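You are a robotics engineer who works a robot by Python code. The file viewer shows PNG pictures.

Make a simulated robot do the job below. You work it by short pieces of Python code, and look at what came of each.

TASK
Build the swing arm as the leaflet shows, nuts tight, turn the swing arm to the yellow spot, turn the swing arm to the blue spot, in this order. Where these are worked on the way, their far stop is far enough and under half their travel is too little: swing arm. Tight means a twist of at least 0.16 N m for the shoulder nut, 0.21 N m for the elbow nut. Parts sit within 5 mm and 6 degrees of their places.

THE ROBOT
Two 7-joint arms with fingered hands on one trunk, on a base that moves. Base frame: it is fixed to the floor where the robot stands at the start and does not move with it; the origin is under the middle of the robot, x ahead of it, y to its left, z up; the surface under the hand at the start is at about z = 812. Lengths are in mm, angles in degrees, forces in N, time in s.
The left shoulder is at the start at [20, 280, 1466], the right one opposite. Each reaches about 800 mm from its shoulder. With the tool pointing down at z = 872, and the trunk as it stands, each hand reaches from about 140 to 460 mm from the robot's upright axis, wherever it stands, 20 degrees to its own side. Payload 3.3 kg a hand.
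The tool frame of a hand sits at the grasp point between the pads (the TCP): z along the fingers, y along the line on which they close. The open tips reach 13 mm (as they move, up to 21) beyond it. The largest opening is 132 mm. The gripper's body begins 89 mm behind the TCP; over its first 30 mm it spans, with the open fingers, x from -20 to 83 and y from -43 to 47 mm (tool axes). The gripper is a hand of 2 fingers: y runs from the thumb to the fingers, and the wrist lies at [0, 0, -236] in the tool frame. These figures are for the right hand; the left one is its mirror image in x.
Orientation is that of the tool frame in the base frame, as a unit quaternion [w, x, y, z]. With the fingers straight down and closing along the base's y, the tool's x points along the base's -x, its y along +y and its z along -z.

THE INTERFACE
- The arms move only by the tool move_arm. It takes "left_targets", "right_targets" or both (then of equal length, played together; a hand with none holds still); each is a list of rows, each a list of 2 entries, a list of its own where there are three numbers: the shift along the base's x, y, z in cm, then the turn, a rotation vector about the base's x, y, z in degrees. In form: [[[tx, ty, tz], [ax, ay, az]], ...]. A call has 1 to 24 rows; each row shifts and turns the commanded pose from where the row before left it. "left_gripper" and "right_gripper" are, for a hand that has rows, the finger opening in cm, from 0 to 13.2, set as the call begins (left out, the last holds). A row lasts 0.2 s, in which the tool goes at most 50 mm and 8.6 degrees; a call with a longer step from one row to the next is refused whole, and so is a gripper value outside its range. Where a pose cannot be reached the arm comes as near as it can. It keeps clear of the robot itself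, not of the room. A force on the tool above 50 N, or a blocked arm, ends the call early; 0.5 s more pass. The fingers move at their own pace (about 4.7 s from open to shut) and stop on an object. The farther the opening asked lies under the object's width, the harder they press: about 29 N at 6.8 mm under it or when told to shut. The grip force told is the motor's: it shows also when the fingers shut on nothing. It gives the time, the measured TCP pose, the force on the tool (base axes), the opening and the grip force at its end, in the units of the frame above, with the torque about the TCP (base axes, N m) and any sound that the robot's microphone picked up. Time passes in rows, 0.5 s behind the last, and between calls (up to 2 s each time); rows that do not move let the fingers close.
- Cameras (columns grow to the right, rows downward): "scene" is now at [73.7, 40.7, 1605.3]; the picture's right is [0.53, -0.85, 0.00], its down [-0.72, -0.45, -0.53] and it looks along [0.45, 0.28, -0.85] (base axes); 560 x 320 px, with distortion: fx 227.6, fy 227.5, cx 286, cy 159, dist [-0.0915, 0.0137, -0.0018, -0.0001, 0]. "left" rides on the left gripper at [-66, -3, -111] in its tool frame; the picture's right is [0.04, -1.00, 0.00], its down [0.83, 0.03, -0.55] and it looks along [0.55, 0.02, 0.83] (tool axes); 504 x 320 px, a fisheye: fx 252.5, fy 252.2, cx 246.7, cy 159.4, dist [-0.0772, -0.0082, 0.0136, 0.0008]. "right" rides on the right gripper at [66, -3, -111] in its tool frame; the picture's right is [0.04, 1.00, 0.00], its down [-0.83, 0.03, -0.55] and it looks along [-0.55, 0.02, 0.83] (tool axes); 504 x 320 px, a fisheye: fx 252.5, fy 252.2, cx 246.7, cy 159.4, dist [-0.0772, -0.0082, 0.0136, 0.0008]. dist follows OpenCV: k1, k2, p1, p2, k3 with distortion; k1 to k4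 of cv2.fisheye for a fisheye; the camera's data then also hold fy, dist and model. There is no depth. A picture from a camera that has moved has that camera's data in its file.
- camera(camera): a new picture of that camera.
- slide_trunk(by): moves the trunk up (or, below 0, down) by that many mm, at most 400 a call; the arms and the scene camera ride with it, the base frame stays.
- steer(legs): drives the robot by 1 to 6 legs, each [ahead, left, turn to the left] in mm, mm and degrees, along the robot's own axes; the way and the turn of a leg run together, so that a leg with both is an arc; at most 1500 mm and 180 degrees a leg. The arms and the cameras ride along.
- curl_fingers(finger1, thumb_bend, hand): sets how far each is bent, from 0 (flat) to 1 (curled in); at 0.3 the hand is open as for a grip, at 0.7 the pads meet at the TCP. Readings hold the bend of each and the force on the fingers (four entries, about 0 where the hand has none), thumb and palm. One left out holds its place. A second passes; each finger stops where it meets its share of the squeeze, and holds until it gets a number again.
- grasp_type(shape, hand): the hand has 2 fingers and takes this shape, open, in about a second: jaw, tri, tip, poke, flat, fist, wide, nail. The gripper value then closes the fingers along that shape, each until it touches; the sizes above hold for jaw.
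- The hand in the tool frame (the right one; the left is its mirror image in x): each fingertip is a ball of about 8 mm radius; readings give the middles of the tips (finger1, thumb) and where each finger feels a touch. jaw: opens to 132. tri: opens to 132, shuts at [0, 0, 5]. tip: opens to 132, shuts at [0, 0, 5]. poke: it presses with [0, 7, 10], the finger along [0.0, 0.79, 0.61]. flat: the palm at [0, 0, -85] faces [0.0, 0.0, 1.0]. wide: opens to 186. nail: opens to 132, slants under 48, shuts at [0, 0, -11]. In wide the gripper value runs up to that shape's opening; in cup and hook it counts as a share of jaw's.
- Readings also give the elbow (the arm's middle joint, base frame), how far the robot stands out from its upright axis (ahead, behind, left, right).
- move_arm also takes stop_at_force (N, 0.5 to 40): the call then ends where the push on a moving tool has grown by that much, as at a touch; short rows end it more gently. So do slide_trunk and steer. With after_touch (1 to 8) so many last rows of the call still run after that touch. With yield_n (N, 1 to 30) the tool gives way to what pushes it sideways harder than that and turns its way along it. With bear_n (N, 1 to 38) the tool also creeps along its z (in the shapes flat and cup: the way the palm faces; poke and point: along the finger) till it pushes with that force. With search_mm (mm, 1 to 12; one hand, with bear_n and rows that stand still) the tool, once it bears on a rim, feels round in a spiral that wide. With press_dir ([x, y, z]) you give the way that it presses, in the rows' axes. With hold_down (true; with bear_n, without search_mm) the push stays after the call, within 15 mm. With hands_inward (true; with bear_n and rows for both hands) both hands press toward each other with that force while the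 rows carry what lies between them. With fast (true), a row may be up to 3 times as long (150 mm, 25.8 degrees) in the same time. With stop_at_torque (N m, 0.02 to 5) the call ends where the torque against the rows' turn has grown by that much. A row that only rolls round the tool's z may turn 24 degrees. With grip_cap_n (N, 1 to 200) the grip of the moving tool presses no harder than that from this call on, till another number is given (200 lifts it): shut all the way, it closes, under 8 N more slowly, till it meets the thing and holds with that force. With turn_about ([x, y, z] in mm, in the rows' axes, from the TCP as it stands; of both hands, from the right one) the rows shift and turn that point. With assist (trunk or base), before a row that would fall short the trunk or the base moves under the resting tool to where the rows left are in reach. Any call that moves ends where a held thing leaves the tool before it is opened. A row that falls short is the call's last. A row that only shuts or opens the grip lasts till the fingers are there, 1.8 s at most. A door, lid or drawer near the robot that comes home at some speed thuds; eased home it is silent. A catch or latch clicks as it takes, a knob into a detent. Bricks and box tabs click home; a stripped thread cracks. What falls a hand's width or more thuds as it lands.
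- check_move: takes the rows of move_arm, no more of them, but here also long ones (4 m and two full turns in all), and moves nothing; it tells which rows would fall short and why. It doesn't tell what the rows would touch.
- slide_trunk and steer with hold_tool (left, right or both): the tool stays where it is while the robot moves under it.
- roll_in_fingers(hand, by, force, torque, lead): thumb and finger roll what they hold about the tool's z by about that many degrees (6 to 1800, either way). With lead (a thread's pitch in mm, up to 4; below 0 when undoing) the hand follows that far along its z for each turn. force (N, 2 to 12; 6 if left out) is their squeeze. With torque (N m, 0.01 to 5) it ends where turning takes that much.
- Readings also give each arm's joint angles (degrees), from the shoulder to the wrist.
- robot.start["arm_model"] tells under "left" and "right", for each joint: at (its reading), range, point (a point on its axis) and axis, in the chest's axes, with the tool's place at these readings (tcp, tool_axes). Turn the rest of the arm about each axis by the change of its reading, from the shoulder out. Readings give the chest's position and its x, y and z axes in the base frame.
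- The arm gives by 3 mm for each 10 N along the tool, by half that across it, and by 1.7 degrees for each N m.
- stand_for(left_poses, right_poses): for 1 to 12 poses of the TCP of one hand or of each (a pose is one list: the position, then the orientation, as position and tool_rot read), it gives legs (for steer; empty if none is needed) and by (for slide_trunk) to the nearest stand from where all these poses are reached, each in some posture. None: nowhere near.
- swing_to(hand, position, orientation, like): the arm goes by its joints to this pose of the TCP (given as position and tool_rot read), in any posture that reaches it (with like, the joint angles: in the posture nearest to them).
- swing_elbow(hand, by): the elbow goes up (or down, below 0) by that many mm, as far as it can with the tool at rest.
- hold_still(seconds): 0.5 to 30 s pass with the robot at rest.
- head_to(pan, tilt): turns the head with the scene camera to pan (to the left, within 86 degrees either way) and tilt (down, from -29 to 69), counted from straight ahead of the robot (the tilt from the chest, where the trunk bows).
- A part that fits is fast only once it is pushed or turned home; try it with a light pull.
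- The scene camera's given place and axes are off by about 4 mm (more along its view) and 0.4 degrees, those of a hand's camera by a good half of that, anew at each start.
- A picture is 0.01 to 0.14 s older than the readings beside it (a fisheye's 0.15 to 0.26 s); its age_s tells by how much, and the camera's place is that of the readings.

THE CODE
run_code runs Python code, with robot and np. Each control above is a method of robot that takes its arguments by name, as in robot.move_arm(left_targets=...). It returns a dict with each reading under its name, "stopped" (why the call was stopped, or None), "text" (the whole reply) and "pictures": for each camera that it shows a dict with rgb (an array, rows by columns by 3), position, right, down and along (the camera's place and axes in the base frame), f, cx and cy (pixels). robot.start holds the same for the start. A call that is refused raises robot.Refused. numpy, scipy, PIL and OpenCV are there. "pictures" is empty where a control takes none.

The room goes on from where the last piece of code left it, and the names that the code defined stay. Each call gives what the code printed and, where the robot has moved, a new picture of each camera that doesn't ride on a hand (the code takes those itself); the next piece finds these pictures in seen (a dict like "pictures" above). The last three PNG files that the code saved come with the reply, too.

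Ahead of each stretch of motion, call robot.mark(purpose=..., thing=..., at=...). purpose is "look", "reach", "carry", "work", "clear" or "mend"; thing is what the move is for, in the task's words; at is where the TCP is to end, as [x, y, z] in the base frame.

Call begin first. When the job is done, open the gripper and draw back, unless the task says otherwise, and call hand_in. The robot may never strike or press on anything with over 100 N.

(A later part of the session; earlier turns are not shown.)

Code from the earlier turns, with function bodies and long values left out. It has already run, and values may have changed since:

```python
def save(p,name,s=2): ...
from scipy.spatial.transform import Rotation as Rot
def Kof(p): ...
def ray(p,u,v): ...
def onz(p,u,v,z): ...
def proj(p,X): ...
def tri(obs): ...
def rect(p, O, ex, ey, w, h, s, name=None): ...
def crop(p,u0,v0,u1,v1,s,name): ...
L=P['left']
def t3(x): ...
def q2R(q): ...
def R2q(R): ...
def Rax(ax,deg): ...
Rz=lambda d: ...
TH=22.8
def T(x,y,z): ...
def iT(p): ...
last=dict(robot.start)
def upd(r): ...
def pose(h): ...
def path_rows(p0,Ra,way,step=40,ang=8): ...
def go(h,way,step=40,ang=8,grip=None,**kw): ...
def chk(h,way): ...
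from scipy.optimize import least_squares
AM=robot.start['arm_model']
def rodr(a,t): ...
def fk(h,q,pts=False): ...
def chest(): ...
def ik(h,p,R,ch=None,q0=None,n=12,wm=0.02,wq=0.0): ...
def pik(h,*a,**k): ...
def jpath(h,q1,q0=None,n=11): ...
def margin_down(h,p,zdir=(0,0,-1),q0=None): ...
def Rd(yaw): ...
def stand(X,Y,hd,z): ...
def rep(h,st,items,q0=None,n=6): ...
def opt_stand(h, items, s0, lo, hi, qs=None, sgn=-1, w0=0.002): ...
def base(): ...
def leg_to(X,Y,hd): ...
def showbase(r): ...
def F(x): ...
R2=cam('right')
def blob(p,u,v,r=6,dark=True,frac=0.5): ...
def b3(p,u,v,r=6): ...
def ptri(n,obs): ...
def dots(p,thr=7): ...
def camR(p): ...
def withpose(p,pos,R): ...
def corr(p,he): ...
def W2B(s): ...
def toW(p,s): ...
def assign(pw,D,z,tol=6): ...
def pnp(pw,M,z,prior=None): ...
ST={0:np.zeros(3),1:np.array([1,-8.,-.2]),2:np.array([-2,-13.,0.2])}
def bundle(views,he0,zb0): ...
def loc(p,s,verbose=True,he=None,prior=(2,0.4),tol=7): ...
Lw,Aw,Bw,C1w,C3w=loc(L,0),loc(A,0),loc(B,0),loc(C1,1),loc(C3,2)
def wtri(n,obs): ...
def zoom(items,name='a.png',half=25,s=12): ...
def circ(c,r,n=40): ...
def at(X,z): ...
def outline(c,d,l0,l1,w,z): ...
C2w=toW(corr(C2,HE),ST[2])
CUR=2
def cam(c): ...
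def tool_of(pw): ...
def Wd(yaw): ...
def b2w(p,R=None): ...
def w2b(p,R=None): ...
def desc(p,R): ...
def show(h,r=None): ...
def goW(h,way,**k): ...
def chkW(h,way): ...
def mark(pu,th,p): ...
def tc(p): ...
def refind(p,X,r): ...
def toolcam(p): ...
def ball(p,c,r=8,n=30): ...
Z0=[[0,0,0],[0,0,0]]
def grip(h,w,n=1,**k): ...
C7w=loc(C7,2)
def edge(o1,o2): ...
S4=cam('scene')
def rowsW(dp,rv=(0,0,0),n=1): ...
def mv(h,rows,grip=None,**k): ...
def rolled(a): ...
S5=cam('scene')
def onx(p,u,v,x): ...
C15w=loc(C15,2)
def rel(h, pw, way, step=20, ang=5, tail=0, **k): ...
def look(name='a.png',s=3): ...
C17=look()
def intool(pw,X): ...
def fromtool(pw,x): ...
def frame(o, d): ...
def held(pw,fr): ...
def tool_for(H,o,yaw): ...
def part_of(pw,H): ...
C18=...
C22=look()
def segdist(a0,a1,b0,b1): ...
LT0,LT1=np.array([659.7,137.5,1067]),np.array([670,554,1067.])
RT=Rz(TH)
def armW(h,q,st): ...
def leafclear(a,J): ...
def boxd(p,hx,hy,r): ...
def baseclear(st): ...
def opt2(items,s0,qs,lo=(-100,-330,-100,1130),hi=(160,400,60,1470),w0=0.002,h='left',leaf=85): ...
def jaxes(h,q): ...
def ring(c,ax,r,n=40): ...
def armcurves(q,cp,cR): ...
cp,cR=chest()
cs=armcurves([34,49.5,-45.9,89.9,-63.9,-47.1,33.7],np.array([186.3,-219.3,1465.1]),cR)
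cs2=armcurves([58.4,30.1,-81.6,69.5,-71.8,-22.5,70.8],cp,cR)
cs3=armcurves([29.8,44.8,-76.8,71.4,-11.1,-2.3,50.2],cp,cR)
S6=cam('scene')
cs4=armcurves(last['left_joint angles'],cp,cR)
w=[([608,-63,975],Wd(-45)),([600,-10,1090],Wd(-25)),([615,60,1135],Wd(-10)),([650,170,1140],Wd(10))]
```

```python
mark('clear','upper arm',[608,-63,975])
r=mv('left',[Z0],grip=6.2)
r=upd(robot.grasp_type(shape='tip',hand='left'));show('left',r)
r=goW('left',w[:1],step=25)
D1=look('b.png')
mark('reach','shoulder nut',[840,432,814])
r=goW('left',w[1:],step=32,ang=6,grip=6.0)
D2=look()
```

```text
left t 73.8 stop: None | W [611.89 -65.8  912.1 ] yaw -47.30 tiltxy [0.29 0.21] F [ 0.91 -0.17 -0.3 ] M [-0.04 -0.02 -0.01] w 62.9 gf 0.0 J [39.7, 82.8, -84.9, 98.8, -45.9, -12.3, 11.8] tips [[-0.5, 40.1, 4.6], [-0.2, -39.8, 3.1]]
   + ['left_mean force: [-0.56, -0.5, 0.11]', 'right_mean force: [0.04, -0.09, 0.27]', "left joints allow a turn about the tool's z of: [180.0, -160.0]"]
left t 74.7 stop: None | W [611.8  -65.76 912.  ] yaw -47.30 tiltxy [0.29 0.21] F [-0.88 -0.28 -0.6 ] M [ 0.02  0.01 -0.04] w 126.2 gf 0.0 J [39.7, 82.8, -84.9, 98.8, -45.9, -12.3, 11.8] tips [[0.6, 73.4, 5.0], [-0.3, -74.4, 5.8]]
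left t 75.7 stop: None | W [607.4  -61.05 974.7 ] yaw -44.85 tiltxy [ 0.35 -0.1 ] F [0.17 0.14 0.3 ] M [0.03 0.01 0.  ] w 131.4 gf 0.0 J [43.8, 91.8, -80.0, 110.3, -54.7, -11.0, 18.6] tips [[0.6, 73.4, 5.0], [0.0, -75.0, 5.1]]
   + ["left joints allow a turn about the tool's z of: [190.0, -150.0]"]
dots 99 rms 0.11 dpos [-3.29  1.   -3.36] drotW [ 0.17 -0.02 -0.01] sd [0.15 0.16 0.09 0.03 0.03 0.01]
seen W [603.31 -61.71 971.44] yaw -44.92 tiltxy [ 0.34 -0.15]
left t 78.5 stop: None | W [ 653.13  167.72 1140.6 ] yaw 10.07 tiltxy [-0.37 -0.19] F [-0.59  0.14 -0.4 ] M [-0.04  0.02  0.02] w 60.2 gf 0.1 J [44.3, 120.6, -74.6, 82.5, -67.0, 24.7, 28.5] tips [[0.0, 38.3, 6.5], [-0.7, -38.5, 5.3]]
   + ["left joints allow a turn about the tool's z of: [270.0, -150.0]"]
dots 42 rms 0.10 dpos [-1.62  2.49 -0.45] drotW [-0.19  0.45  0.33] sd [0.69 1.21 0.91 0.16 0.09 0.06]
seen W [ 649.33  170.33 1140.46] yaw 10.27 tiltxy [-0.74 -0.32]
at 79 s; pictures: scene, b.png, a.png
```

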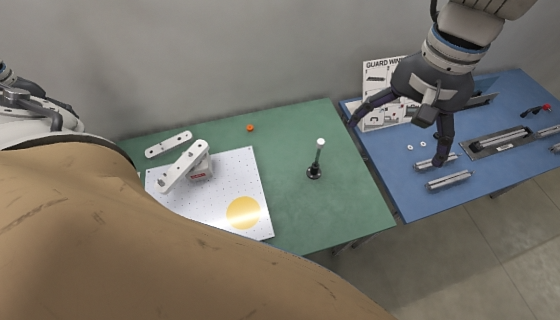

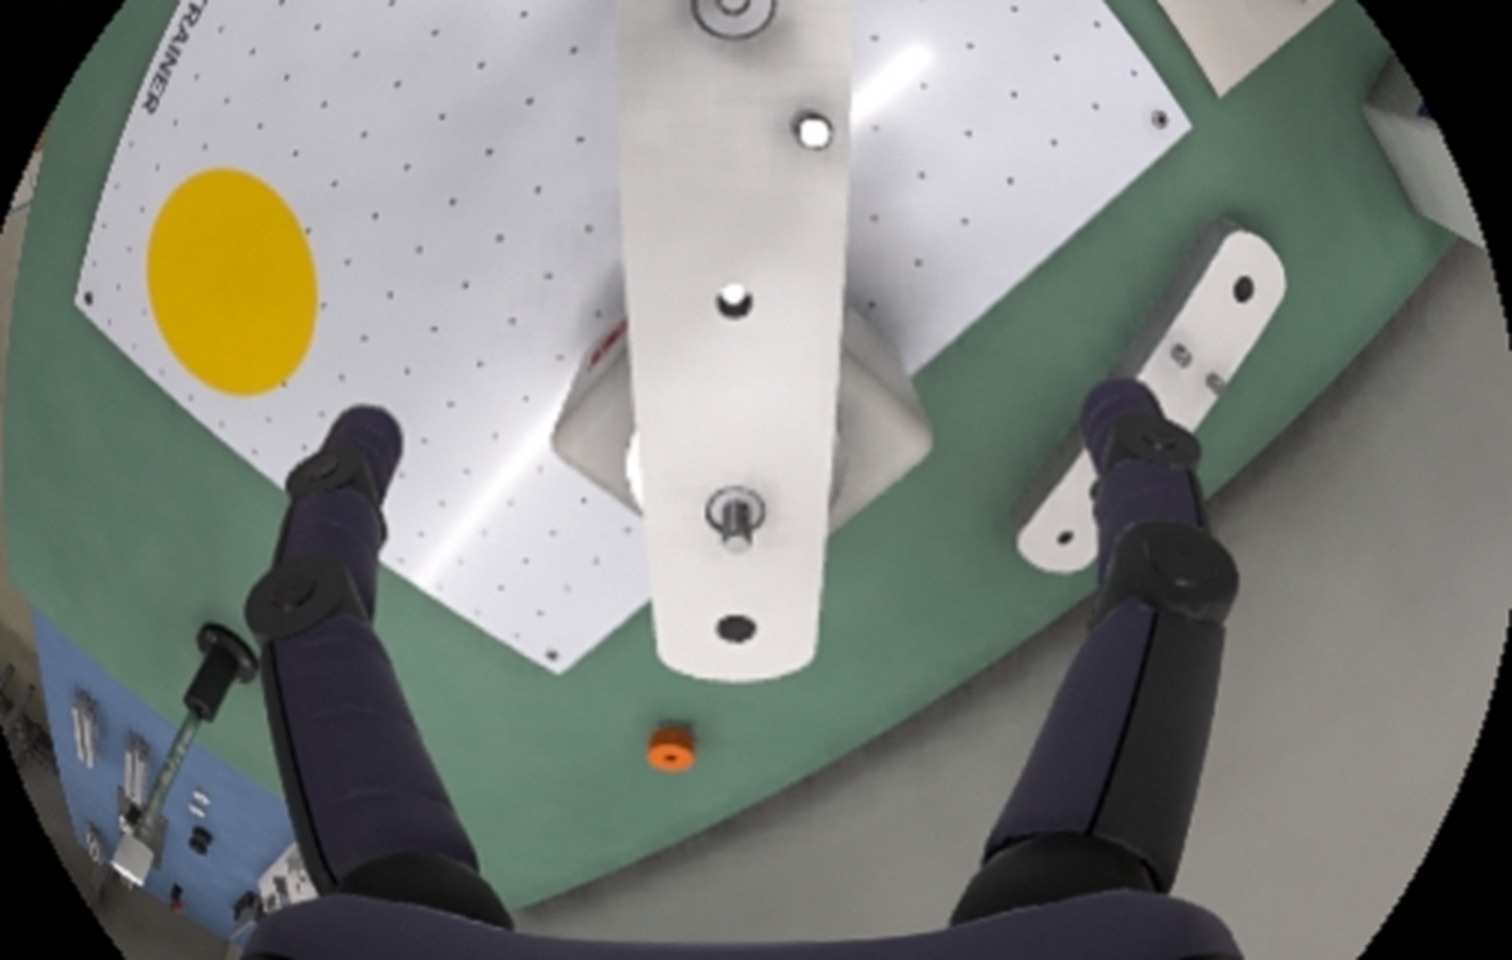

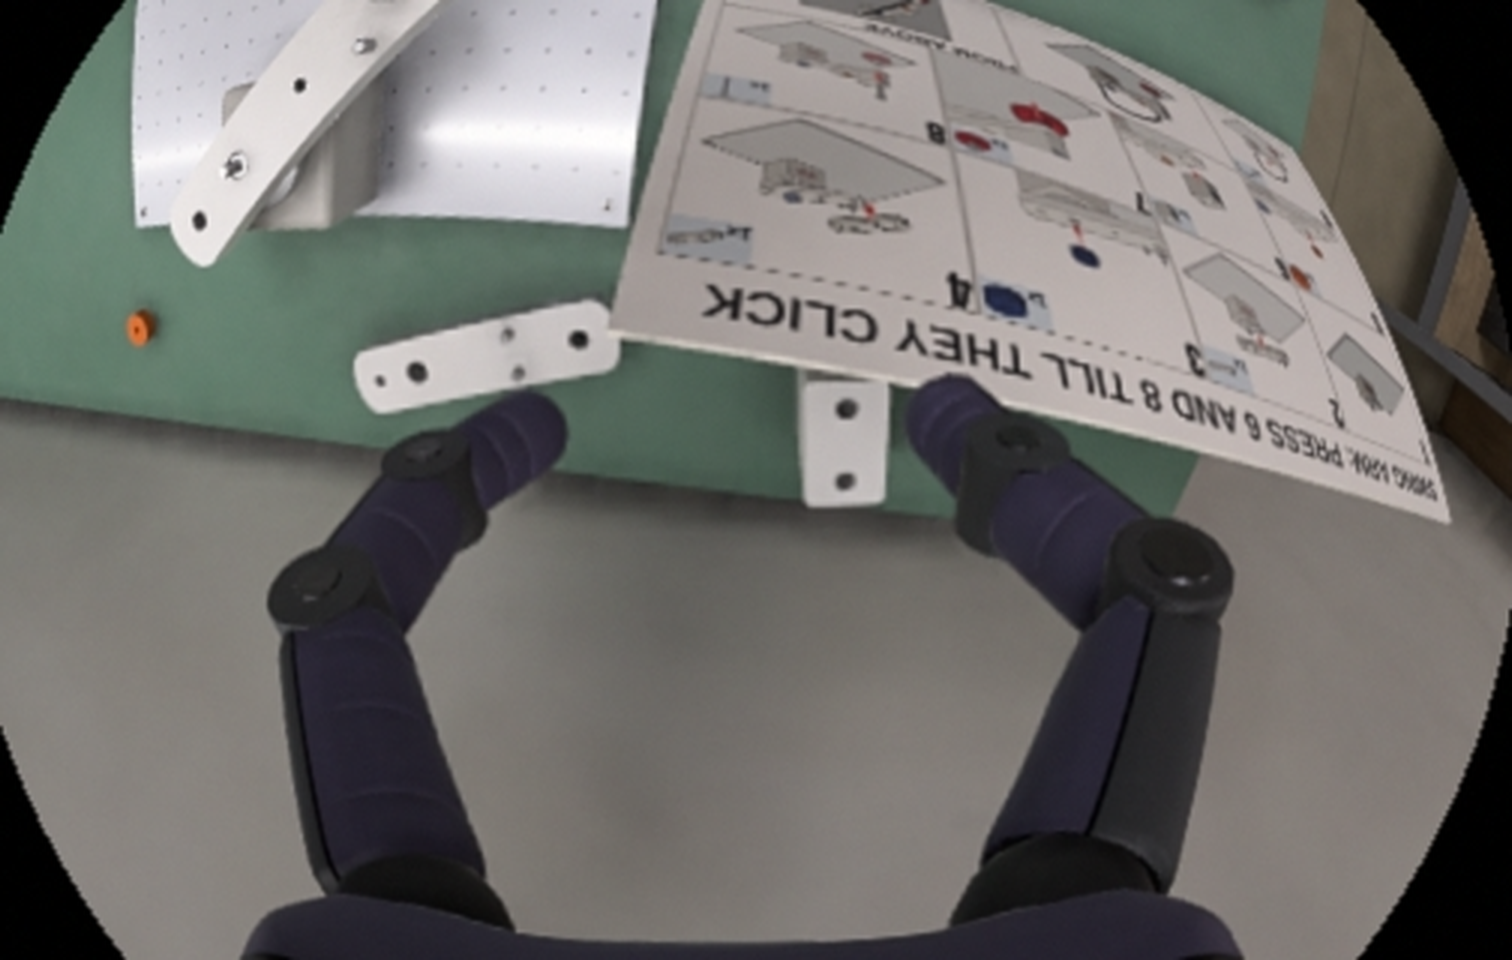

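```python
def drive(X,Y,hd,**k):
    global CUR
    b=iT(w2b([X,Y,0])); r=upd(robot.steer(legs=[leg_to(b[0],b[1],hd+ST[CUR][2])],**k)); ST[CUR+1]=ST[CUR].copy(); CUR+=1
    p,h=base(); print('stand',CUR,b2w(p),h-TH-ST[CUR][2],'chest z',last['chest position'][2],r['stopped'],'stands out',last['stands out']); show('left',r); return r
def restand(pw,p0=None):
    # shift the stand's transform so that readings agree with this picture
    a,Ra=tool_of(pw); 
    def f(s):
        Rb,t=W2B(s); return np.r_[(Rb@a+t-pw['tcp'])[:2],np.degrees(Rot.from_matrix(Rb@Ra@pw['Rt'].T).as_rotvec())[2]*10]
    ST[CUR]=least_squares(f,ST[CUR]).x; print('ST',CUR,ST[CUR])
restand(C22)
r=drive(99,153,-66)
D3=look();R5=cam('right');save(R5,'b.png',2)
```

```text
ST 2 [ 0.42 -2.97  0.22]
stand 3 [100.36 152.54   0.  ] -66.41845827377527 chest z 1407.9 None stands out [389.0, 305.0, 764.0, 337.0]
left t 82.2 stop: None | W [ 776.77  390.27 1140.1 ] yaw -8.07 tiltxy [-0.36 -0.02] F [-0.83  0.35 -0.2 ] M [ 0.01 -0.01  0.02] w 60.2 gf 0.0 J [44.4, 120.6, -74.7, 82.5, -66.9, 24.6, 28.4] tips [[0.0, 38.3, 6.5], [-0.7, -38.5, 5.3]]
dots 18 rms 0.11 dpos [-1.8   0.84  0.11] drotW [-0.04  0.16  0.04] sd [1.22 1.68 1.89 0.18 0.18 0.11]
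seen W [ 774.36  390.99 1140.53] yaw -8.14 tiltxy [-0.43  0.01]
at 82 s; pictures: scene, a.png, b.png
```

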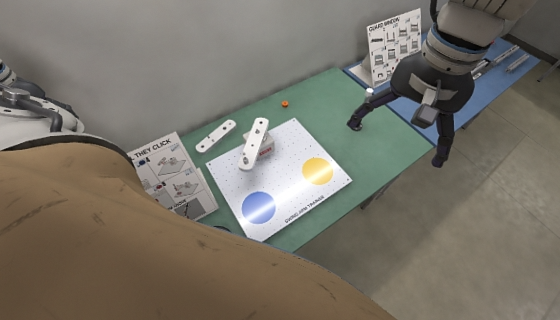

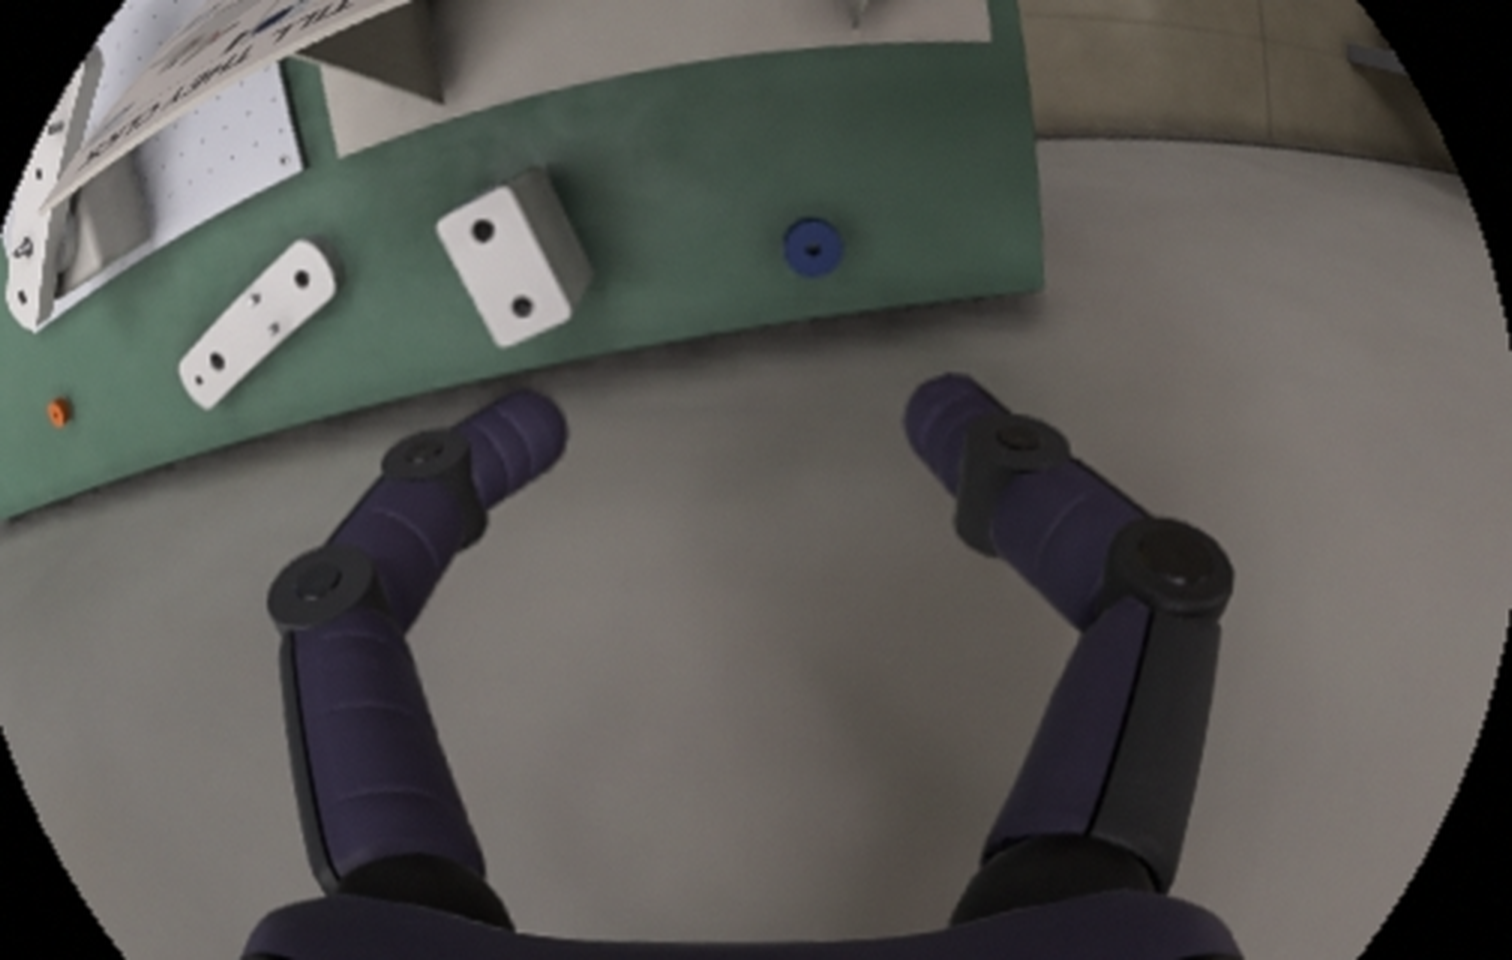

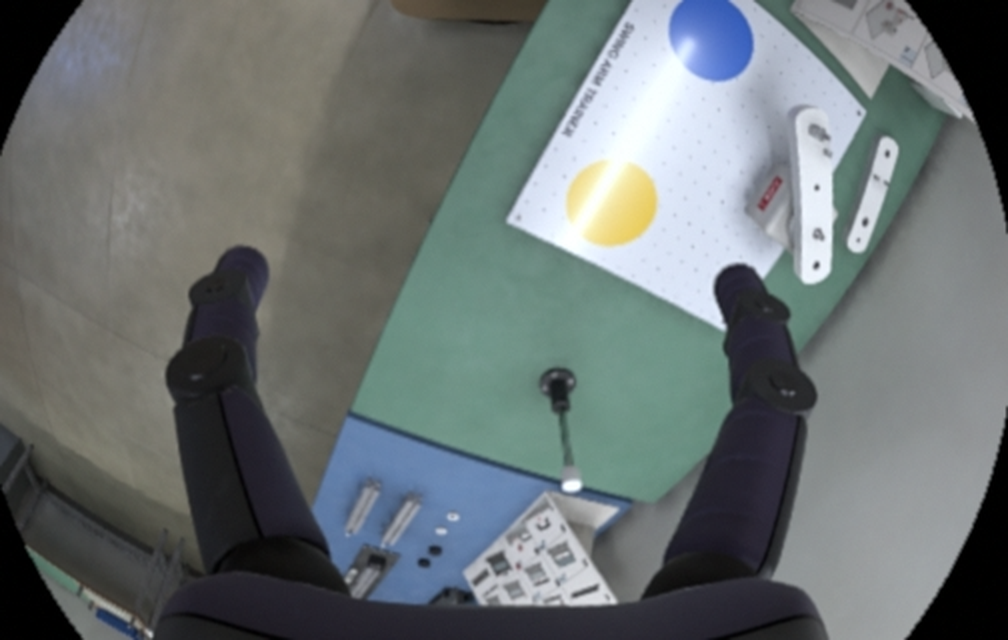

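```python
bn=onz(D3,t3(813),t3(249),818);print('blue',bn,np.linalg.norm(onz(D3,t3(784),t3(249),818)-onz(D3,t3(843),t3(249),818)))
print('wall',[onz(D3,t3(u),t3(v),0) for u,v in ((1060,135),(1250,141),(1440,166))],[onz(D3,t3(u),t3(v),100) for u,v in ((1060,139),(1250,146),(1440,171))],'edge',onz(D3,t3(800),t3(321),800))
hd_f=wtri('head front hole',[b3(D3,483,231,7),b3(D2,847,408,7),b3(C1w,1248,482,5)]);hd_r=wtri('head rear hole',[b3(D3,522,306,7),b3(D2,845,481,7),b3(C1w,1227,521,4)])
fa_q=wtri('fa quill',[b3(D3,302,278,5),b3(D2,579,340,6),b3(C1w,1006,420,7),b3(D1,1243,289,7),b3(C22,1325,312,8)])
fa_e=wtri('fa elbow',[b3(D3,217,361,5),b3(D2,417,372,6),b3(C1w,808,461,7),b3(C7w,1319,460,7),b3(C18,1133,485,7)])
fa_p=wtri('fa pin',[b3(D2,380,381,4),b3(C1w,758,472,5),b3(C7w,1280,498,5),b3(D1,1065,538,5)])
w=[([bn[0]-12,bn[1],1095],Wd(0))];chkW('left',w)
def armnow():
    cp,cR=chest(); a,B,J=fk('left',last['left_joint angles'],1); J=np.array([b2w(cp+cR@j) for j in J]); a=b2w(cp+cR@a)
    print('shoulder',J[1].round(),'elbow',J[3].round(),'j5',J[4].round(),'j6',J[5].round(),'leaf',leafclear(a,J).round()); return J
armnow();
```

```text
blue [837.28 424.8  818.  ] 35.30836465297333
wall [array([909.3 , 936.57,   0.  ]), array([ 907.64, 1396.76,    0.  ]), array([ 903.61, 2154.37,    0.  ])] [array([900.29, 893.4 , 100.  ]), array([ 901.76, 1317.11,  100.  ]), array([ 900.53, 2015.92,  100.  ])] edge [889.75 410.4  800.  ]
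head front hole [774.   250.69 869.76] [0.1, 0.2, 0.2]
head rear hole [822.72 260.54 870.1 ] [0.3, 0.4, 0.4]
fa quill [773.76  85.99 819.87] [0.0, 0.1, 0.2, 0.2, 0.0]
fa elbow [809.02 -28.56 819.68] [0.1, 0.4, 0.4, 0.2, 0.3]
fa pin [818.35 -59.02 819.79] [0.3, 0.4, 0.2, 0.2]
every row is in reach
left fingertips at the last pose, as now bent (base frame): [[609.0, 673.0, 1090.0], [579.0, 744.0, 1090.0]]
shoulder [ 366.  251. 1408.] elbow [ 576.  433. 1502.] j5 [ 756.  371. 1443.] j6 [ 774.  394. 1379.] leaf [434. 387. 330. 191.]
at 82 s; pictures: scene
```

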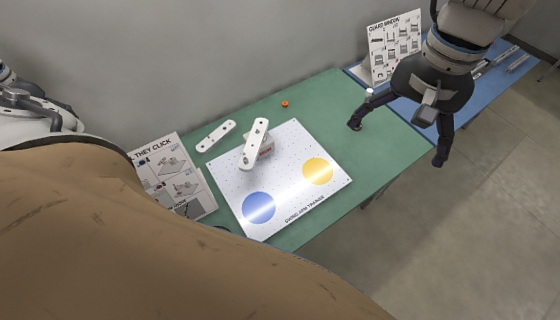

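```python
o,d=ray(L,t3(1400),t3(790));print([ (o+d*t).round() for t in (400,500,560)])
r=goW('left',w,step=20,ang=4);armnow()
r=upd(robot.slide_trunk(by=-190));show('left',r);armnow()
D4=look()
```

```text
[array([  97.,  126., 1243.]), array([  35.,   50., 1221.]), array([  -2.,    5., 1208.])]
left t 83.5 stop: None | W [ 824.87  425.46 1097.2 ] yaw -0.29 tiltxy [-0.11  0.02] F [-0.5  0.1 -0.7] M [-0.   -0.03 -0.01] w 60.2 gf 0.1 J [39.1, 107.3, -81.3, 55.7, -61.5, 33.2, 24.4] tips [[0.0, 38.3, 6.5], [-0.7, -38.5, 5.3]]
   + ["left joints allow a turn about the tool's z of: [300.0, -170.0]"]
shoulder [ 366.  251. 1409.] elbow [ 614.  397. 1457.] j5 [ 804.  393. 1394.] j6 [ 821.  428. 1335.] leaf [393. 354. 309. 192.]
left t 86.4 stop: None | W [824.5  425.62 906.4 ] yaw 0.05 tiltxy [-0.11  0.02] F [-0.52  1.09  0.3 ] M [0.01 0.01 0.03] w 60.2 gf 0.1 J [34.8, 108.6, -82.2, 58.5, -54.6, 36.4, 29.8] tips [[0.0, 38.3, 6.5], [-0.7, -38.5, 5.3]]
shoulder [ 365.  246. 1221.] elbow [ 612.  391. 1278.] j5 [ 798.  390. 1203.] j6 [ 819.  427. 1146.] leaf [217. 175. 171. 152.]
few dots 0
seen W [824.54 424.93 906.56] yaw 0.02 tiltxy [0.13 0.06]
at 86 s; pictures: scene, a.png
```

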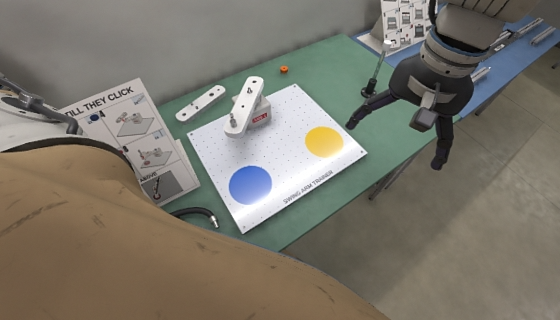

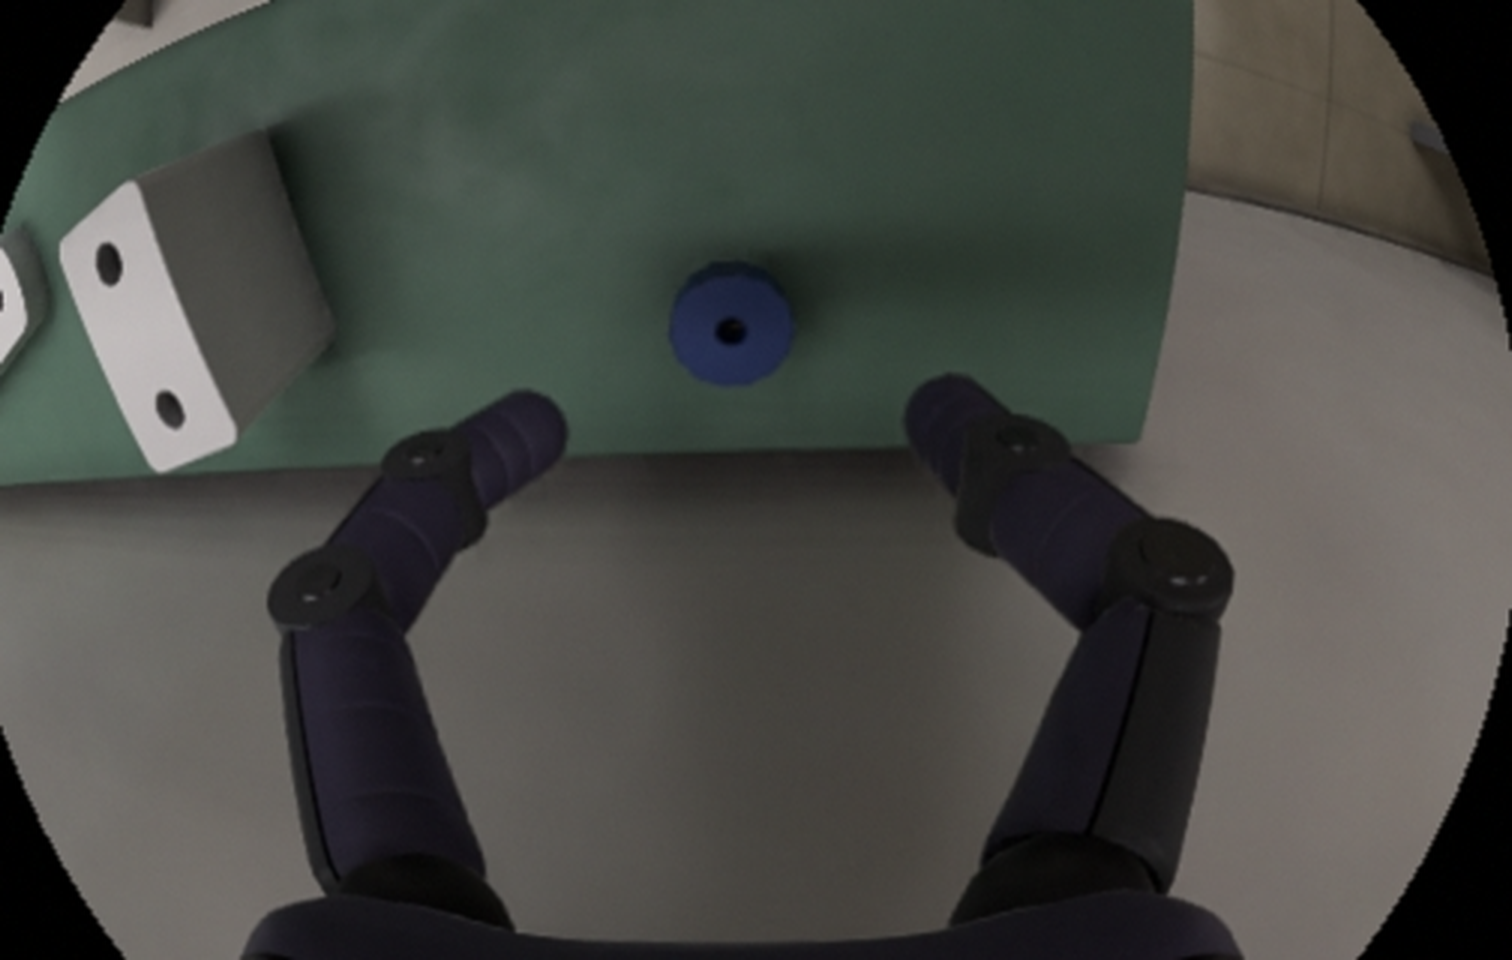

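```python
bn=onz(D4,t3(731),t3(331),817);print(bn)
w=[([bn[0],bn[1],848],Wd(0))];r=chkW('left',w+[([bn[0],bn[1],813],Wd(0))])
r=rel('left',D4,w,step=14,tail=1,grip=5.0);armnow()
D5=look()
bn=onz(*refind(D5,bn,9),817);print(bn)
def bright(p,g=1.8): q=dict(p); q['rgb']=(255*(p['rgb']/255.)**(1/g)).astype(np.uint8); return q
cs=[circ(bn,18),circ(at(bn,800),18),circ(bn,4)]
zoom([(bright(D5),245,120,cs),(bright(D5),245,120)],'b.png',half=45,s=9)
```

```text
[840.74 423.14 817.  ]
every row is in reach
left fingertips at the last pose, as now bent (base frame): [[625.0, 678.0, 806.0], [595.0, 748.0, 807.0]]
left t 88.4 stop: None | W [841.89 423.34 846.1 ] yaw 0.05 tiltxy [-0.2   0.16] F [ 0.09 -0.04  0.2 ] M [0.   0.   0.02] w 50.0 gf 0.0 J [34.6, 96.8, -90.8, 45.3, -45.8, 40.9, 32.4] tips [[-0.4, 31.4, 5.5], [0.3, -32.6, 5.0]]
   + ["left joints allow a turn about the tool's z of: [280.0, -150.0]"]
shoulder [ 365.  246. 1221.] elbow [ 631.  367. 1225.] j5 [ 811.  386. 1140.] j6 [ 836.  425. 1087.] leaf [162. 128. 162. 169.]
few dots 0
seen W [841.14 422.19 846.36] yaw 0.06 tiltxy [0.05 0.17]
[840.02 422.8  817.  ]
at 88 s; pictures: scene, a.png, b.png
```

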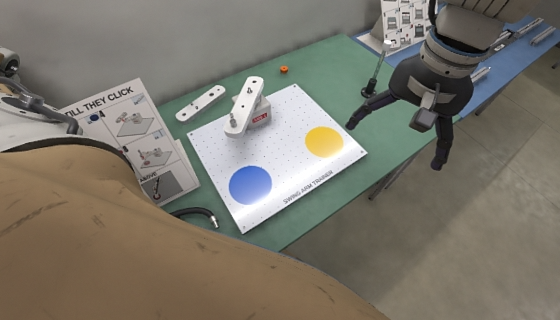

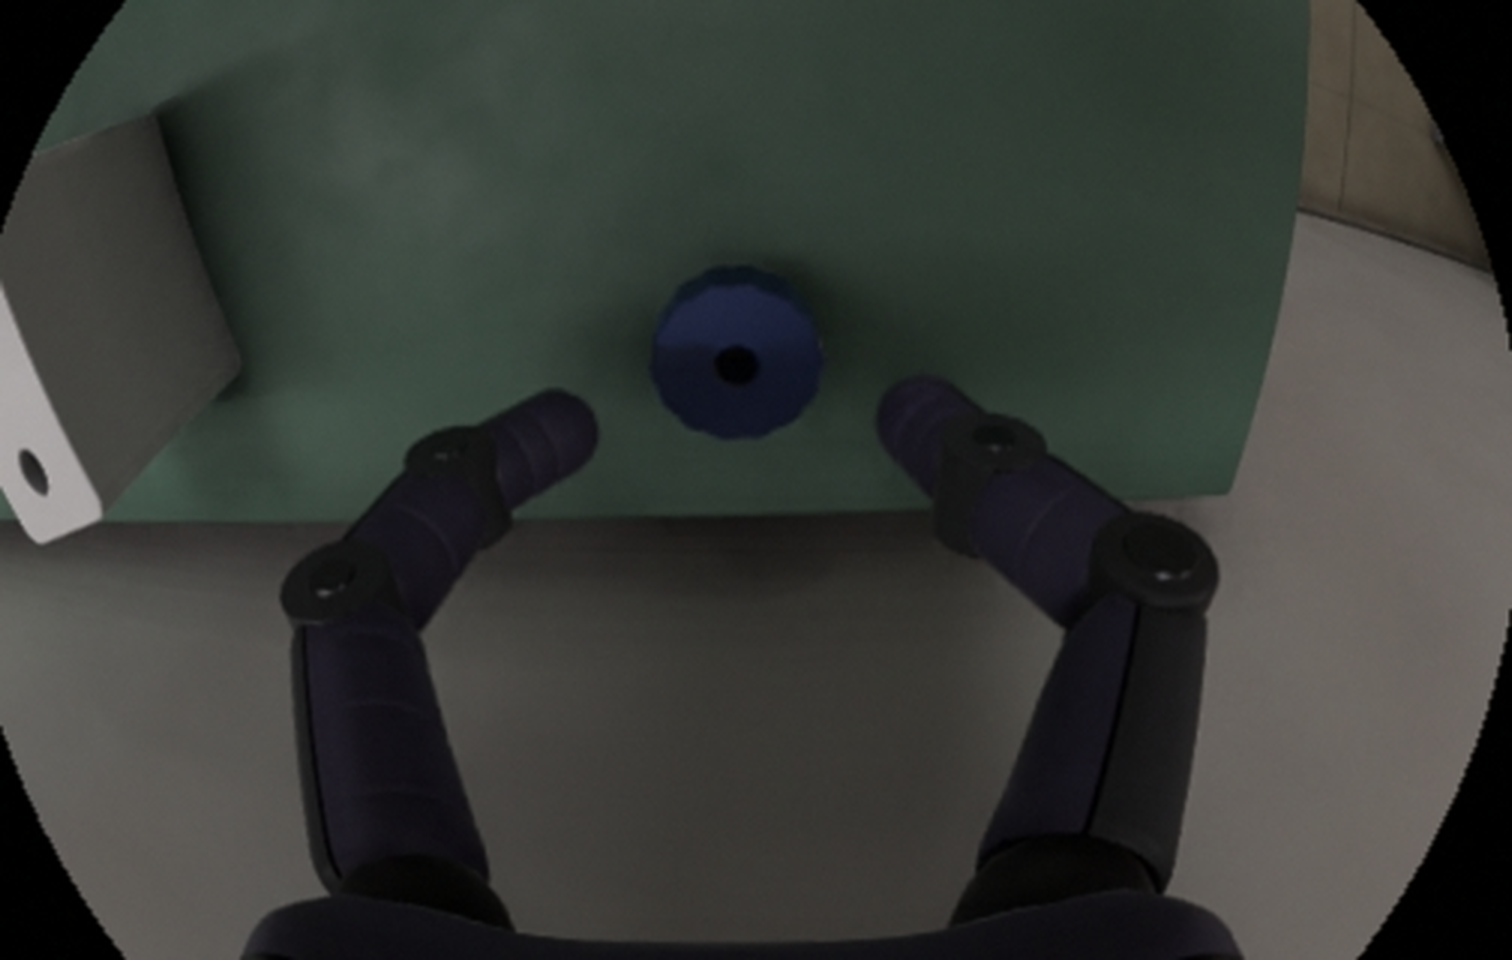

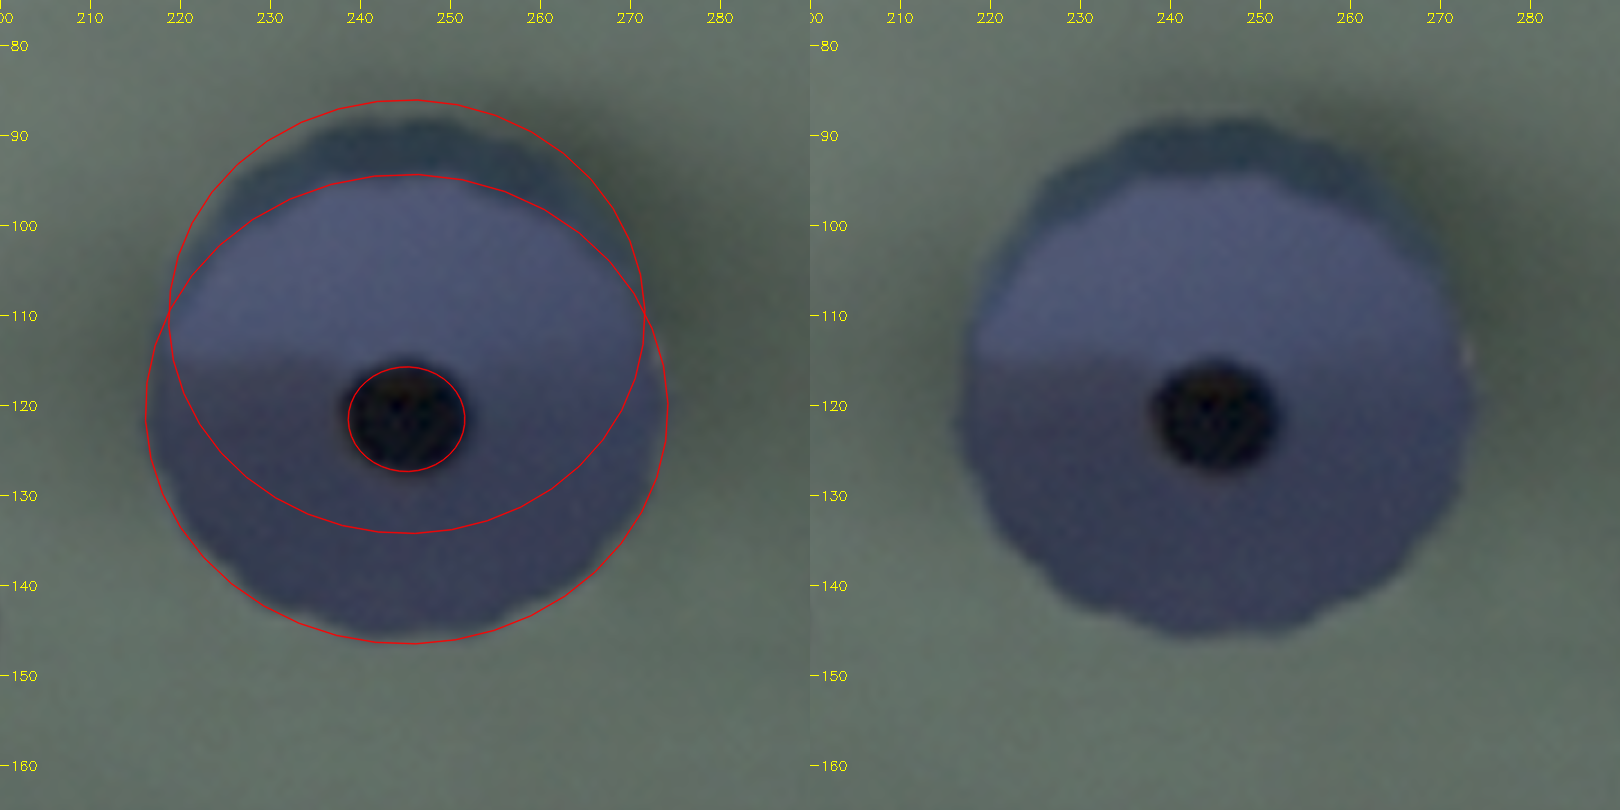

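```python
bn=onz(D5,245.3,121.3,813.5);print(bn)
r=rel('left',D5,[([bn[0],bn[1],822],Wd(0))],step=8)
r=mv('left',rowsW([0,0,-11],n=7),stop_at_force=2.5)
D6=look()
o=refind(D6,bn,9);print(o[1:],intool(D6,onz(*o,813.5)))
```

```text
[841.48 422.86 813.5 ]
left t 89.6 stop: None | W [841.21 422.   821.8 ] yaw 0.16 tiltxy [-0.18  0.27] F [0.29 0.42 0.3 ] M [ 0.03  0.02 -0.01] w 50.0 gf 0.1 J [35.8, 94.4, -98.0, 45.4, -37.2, 42.0, 38.8] tips [[-0.4, 31.4, 5.5], [0.3, -32.6, 5.0]]
   + ["left joints allow a turn about the tool's z of: [270.0, -140.0]"]
left t 91.6 stop: stopped in row 7 (left hand): the force on the tool changed by as much as was asked; the commanded pose now lies on the row's line, as far along as the tool got | W [839.95 423.62 814.4 ] yaw 0.16 tiltxy [-0.09  0.13] F [-0.42  1.05  1.6 ] M [-0.03 -0.04  0.01] w 49.9 gf 0.0 J [35.4, 93.6, -101.0, 45.4, -32.6, 42.8, 42.3] tips [[-0.3, 32.9, 4.9], [0.3, -32.6, 5.0]]
   + ['left_touch: [[-1.1, 33.7, 14.8], -]', "left joints allow a turn about the tool's z of: [260.0, -130.0]", "stopped in row 7 (left hand): the force on the tool changed by as much as was asked; the commanded pose now lies on the row's line, as far along as the tool got"]
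few dots 0
seen W [839.97 423.25 814.86] yaw -0.02 tiltxy [0.05 0.06]
(np.float64(242.9722430010663), np.float64(152.22430010663527)) [3.6  0.7  1.36]
at 92 s; pictures: scene, a.png
```

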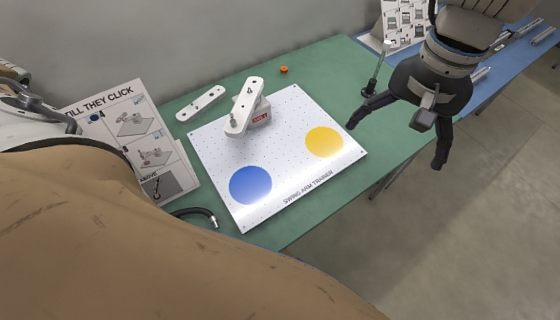

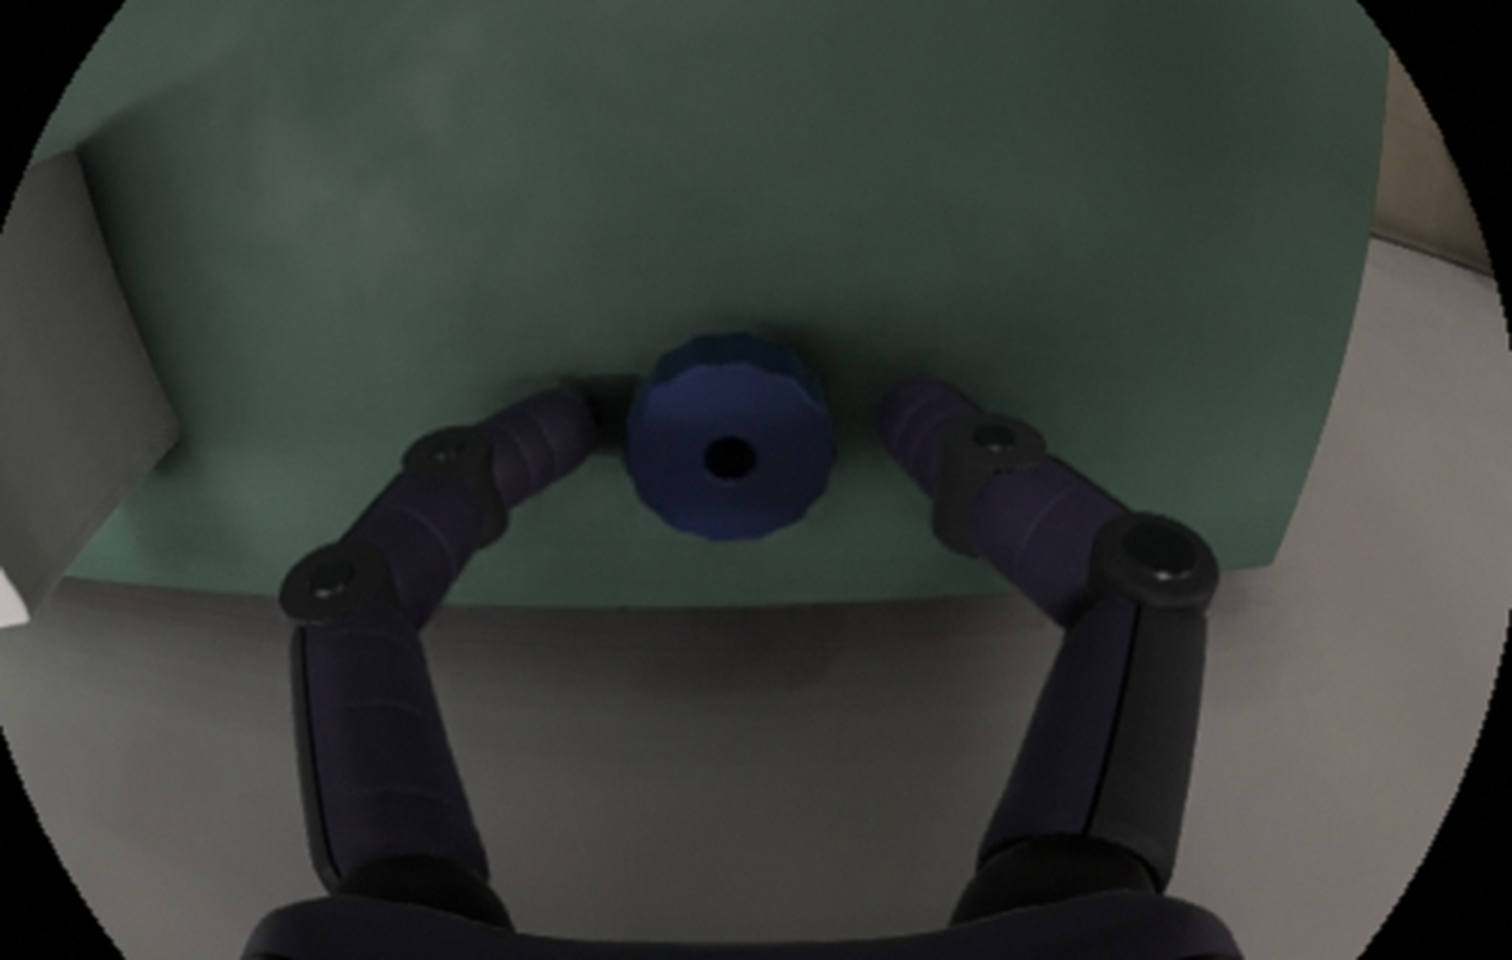

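```python
pt=toolcam(D6)
for zt in (1.5,0,-1.5,-3):
    c=onz(pt,243,152.2,zt); rr=np.linalg.norm(onz(pt,t3(626),t3(455),zt)-onz(pt,t3(835),t3(450),zt))/2; nb=onz(pt,t3(730),t3(331),13.7); nt=onz(pt,t3(730),t3(361.5),zt); print(zt,c,rr,'near top',nt[0],'near bottom',nb[0])
zt=-0.5;c=onz(pt,243,152.2,zt)
zoom([(bright(pt),243,148,[circ(c,18),circ(at(c,13.7),18)]),(bright(pt),243,148)],'b.png',half=45,s=9)
```

```text
1.5 [3.68 0.69 1.5 ] 18.56394048957183 near top -15.065516348103984 near bottom -15.498050850138362
0 [2.73 0.63 0.  ] 18.318431113753253 near top -15.760229572691443 near bottom -15.498050850138362
-1.5 [ 1.79  0.58 -1.5 ] 18.07292173793468 near top -16.454942797278918 near bottom -15.498050850138362
-3 [ 0.85  0.52 -3.  ] 17.827412362116107 near top -17.149656021866384 near bottom -15.498050850138362
at 92 s; pictures: b.png
```

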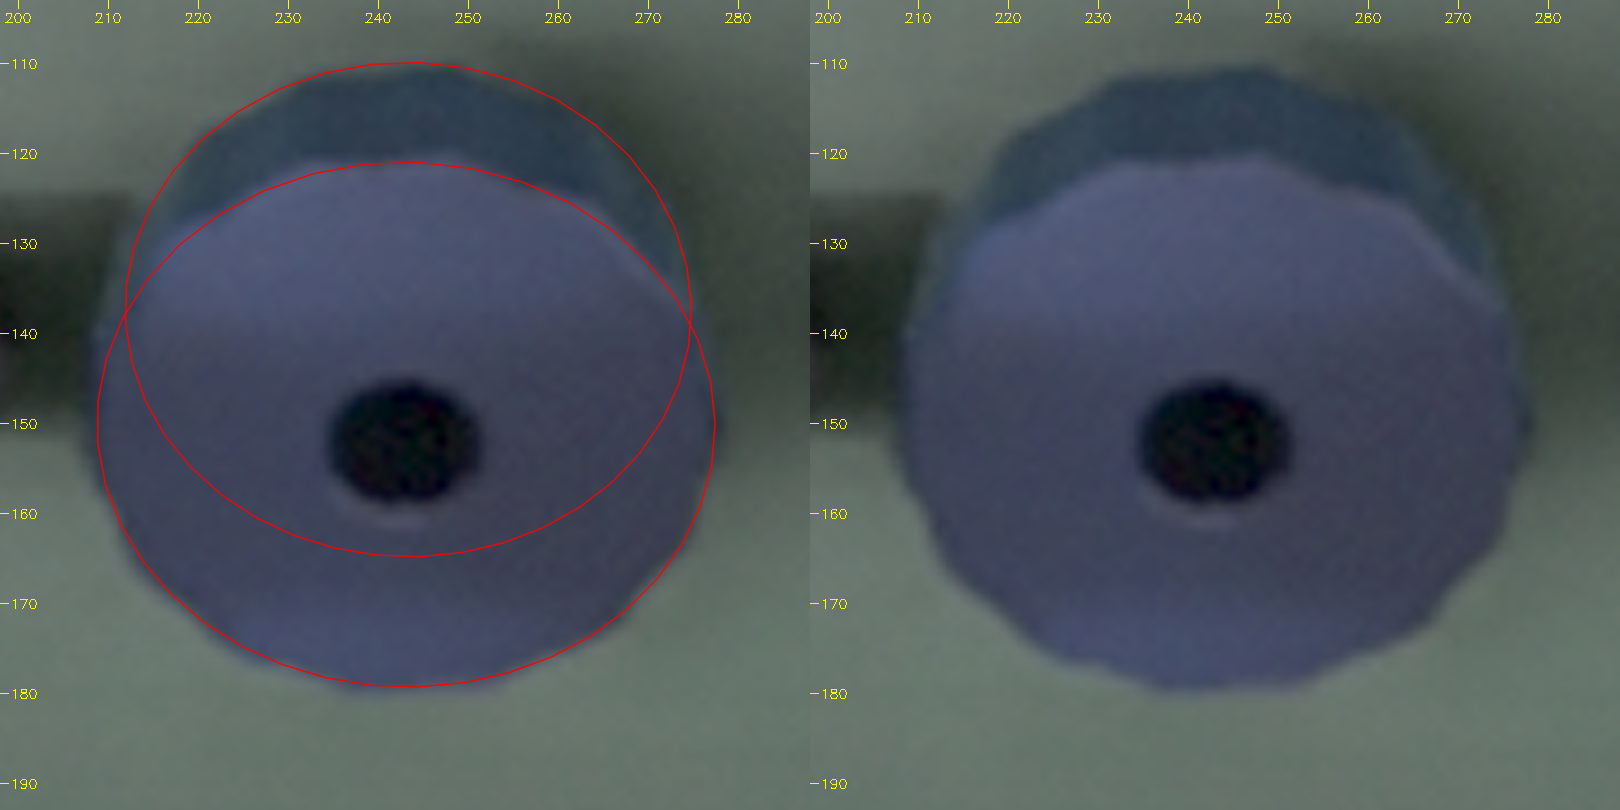

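```python
r=mv('left',rowsW([2.6,-0.6,0.7],n=2))
r=mv('left',[Z0]*5,grip=2.8,grip_cap_n=8)
D7=look('b.png');o=refind(D7,fromtool(D7,[0,0,0]),10);print(o[1:],onz(toolcam(D7),*o[1:],0.5))
mark('carry','shoulder nut',[640,-100.7,946])
r=mv('left',rowsW([-3,0,24],n=3)+rowsW([-14,0,40],n=3));armnow()
D8=look();o=refind(D8,fromtool(D8,[0,0,0]),10);print(o[1:],onz(toolcam(D8),*o[1:],0.5))
```

```text
left t 92.3 stop: None | W [842.7  423.21 815.1 ] yaw 0.16 tiltxy [-0.09  0.13] F [0.19 1.22 1.  ] M [-0.    0.02  0.01] w 49.8 gf 0.1 J [35.1, 92.3, -100.1, 42.6, -34.3, 43.9, 40.7] tips [[-0.3, 33.7, 5.5], [0.3, -32.6, 5.0]]
   + ["left joints allow a turn about the tool's z of: [260.0, -130.0]"]
left t 93.9 stop: None | W [842.87 423.35 815.  ] yaw 0.16 tiltxy [-0.07  0.25] F [0.17 0.14 0.5 ] M [-0.   -0.01 -0.01] w 34.1 gf 7.6 J [35.1, 92.3, -100.1, 42.6, -34.3, 43.8, 40.8] tips [[-0.5, 23.0, 4.1], [0.5, -23.4, 3.2]]
   + ['left_mean force: [-0.08, 0.03, 0.15]', 'left_touch: [[-1.6, 16.8, 3.7], [-0.9, -18.3, 3.7]]', 'right_mean force: [-0.03, 0.2, 0.14]', "left joints allow a turn about the tool's z of: [260.0, -130.0]"]
few dots 0
seen W [843.54 422.14 815.09] yaw -0.00 tiltxy [0.08 0.24]
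(np.float64(245.6773751626824), np.float64(145.40002739913695)) [-1.06 -0.91  0.5 ]
left t 95.5 stop: None | W [825.16 423.6  878.4 ] yaw -0.29 tiltxy [-0.27 -0.18] F [ 0.56  0.3  -0.3 ] M [-0.06 -0.03 -0.02] w 34.1 gf 7.7 J [37.1, 105.3, -87.5, 56.8, -50.4, 36.3, 31.4] tips [[-0.5, 23.0, 4.1], [0.5, -23.4, 3.2]]
   + ['left_touch: [[-0.6, 17.1, 3.9], [-0.5, -17.9, 4.2]]', "left joints allow a turn about the tool's z of: [290.0, -170.0]"]
shoulder [ 365.  246. 1221.] elbow [ 617.  388. 1261.] j5 [ 798.  390. 1176.] j6 [ 820.  426. 1119.] leaf [200. 155. 162. 154.]
few dots 0
seen W [825.41 421.46 878.65] yaw -0.42 tiltxy [-0.23 -0.12]
(np.float64(245.48991121872476), np.float64(145.28305383672614)) [-1.14 -0.82  0.5 ]
at 96 s; pictures: scene, b.png, a.png
```

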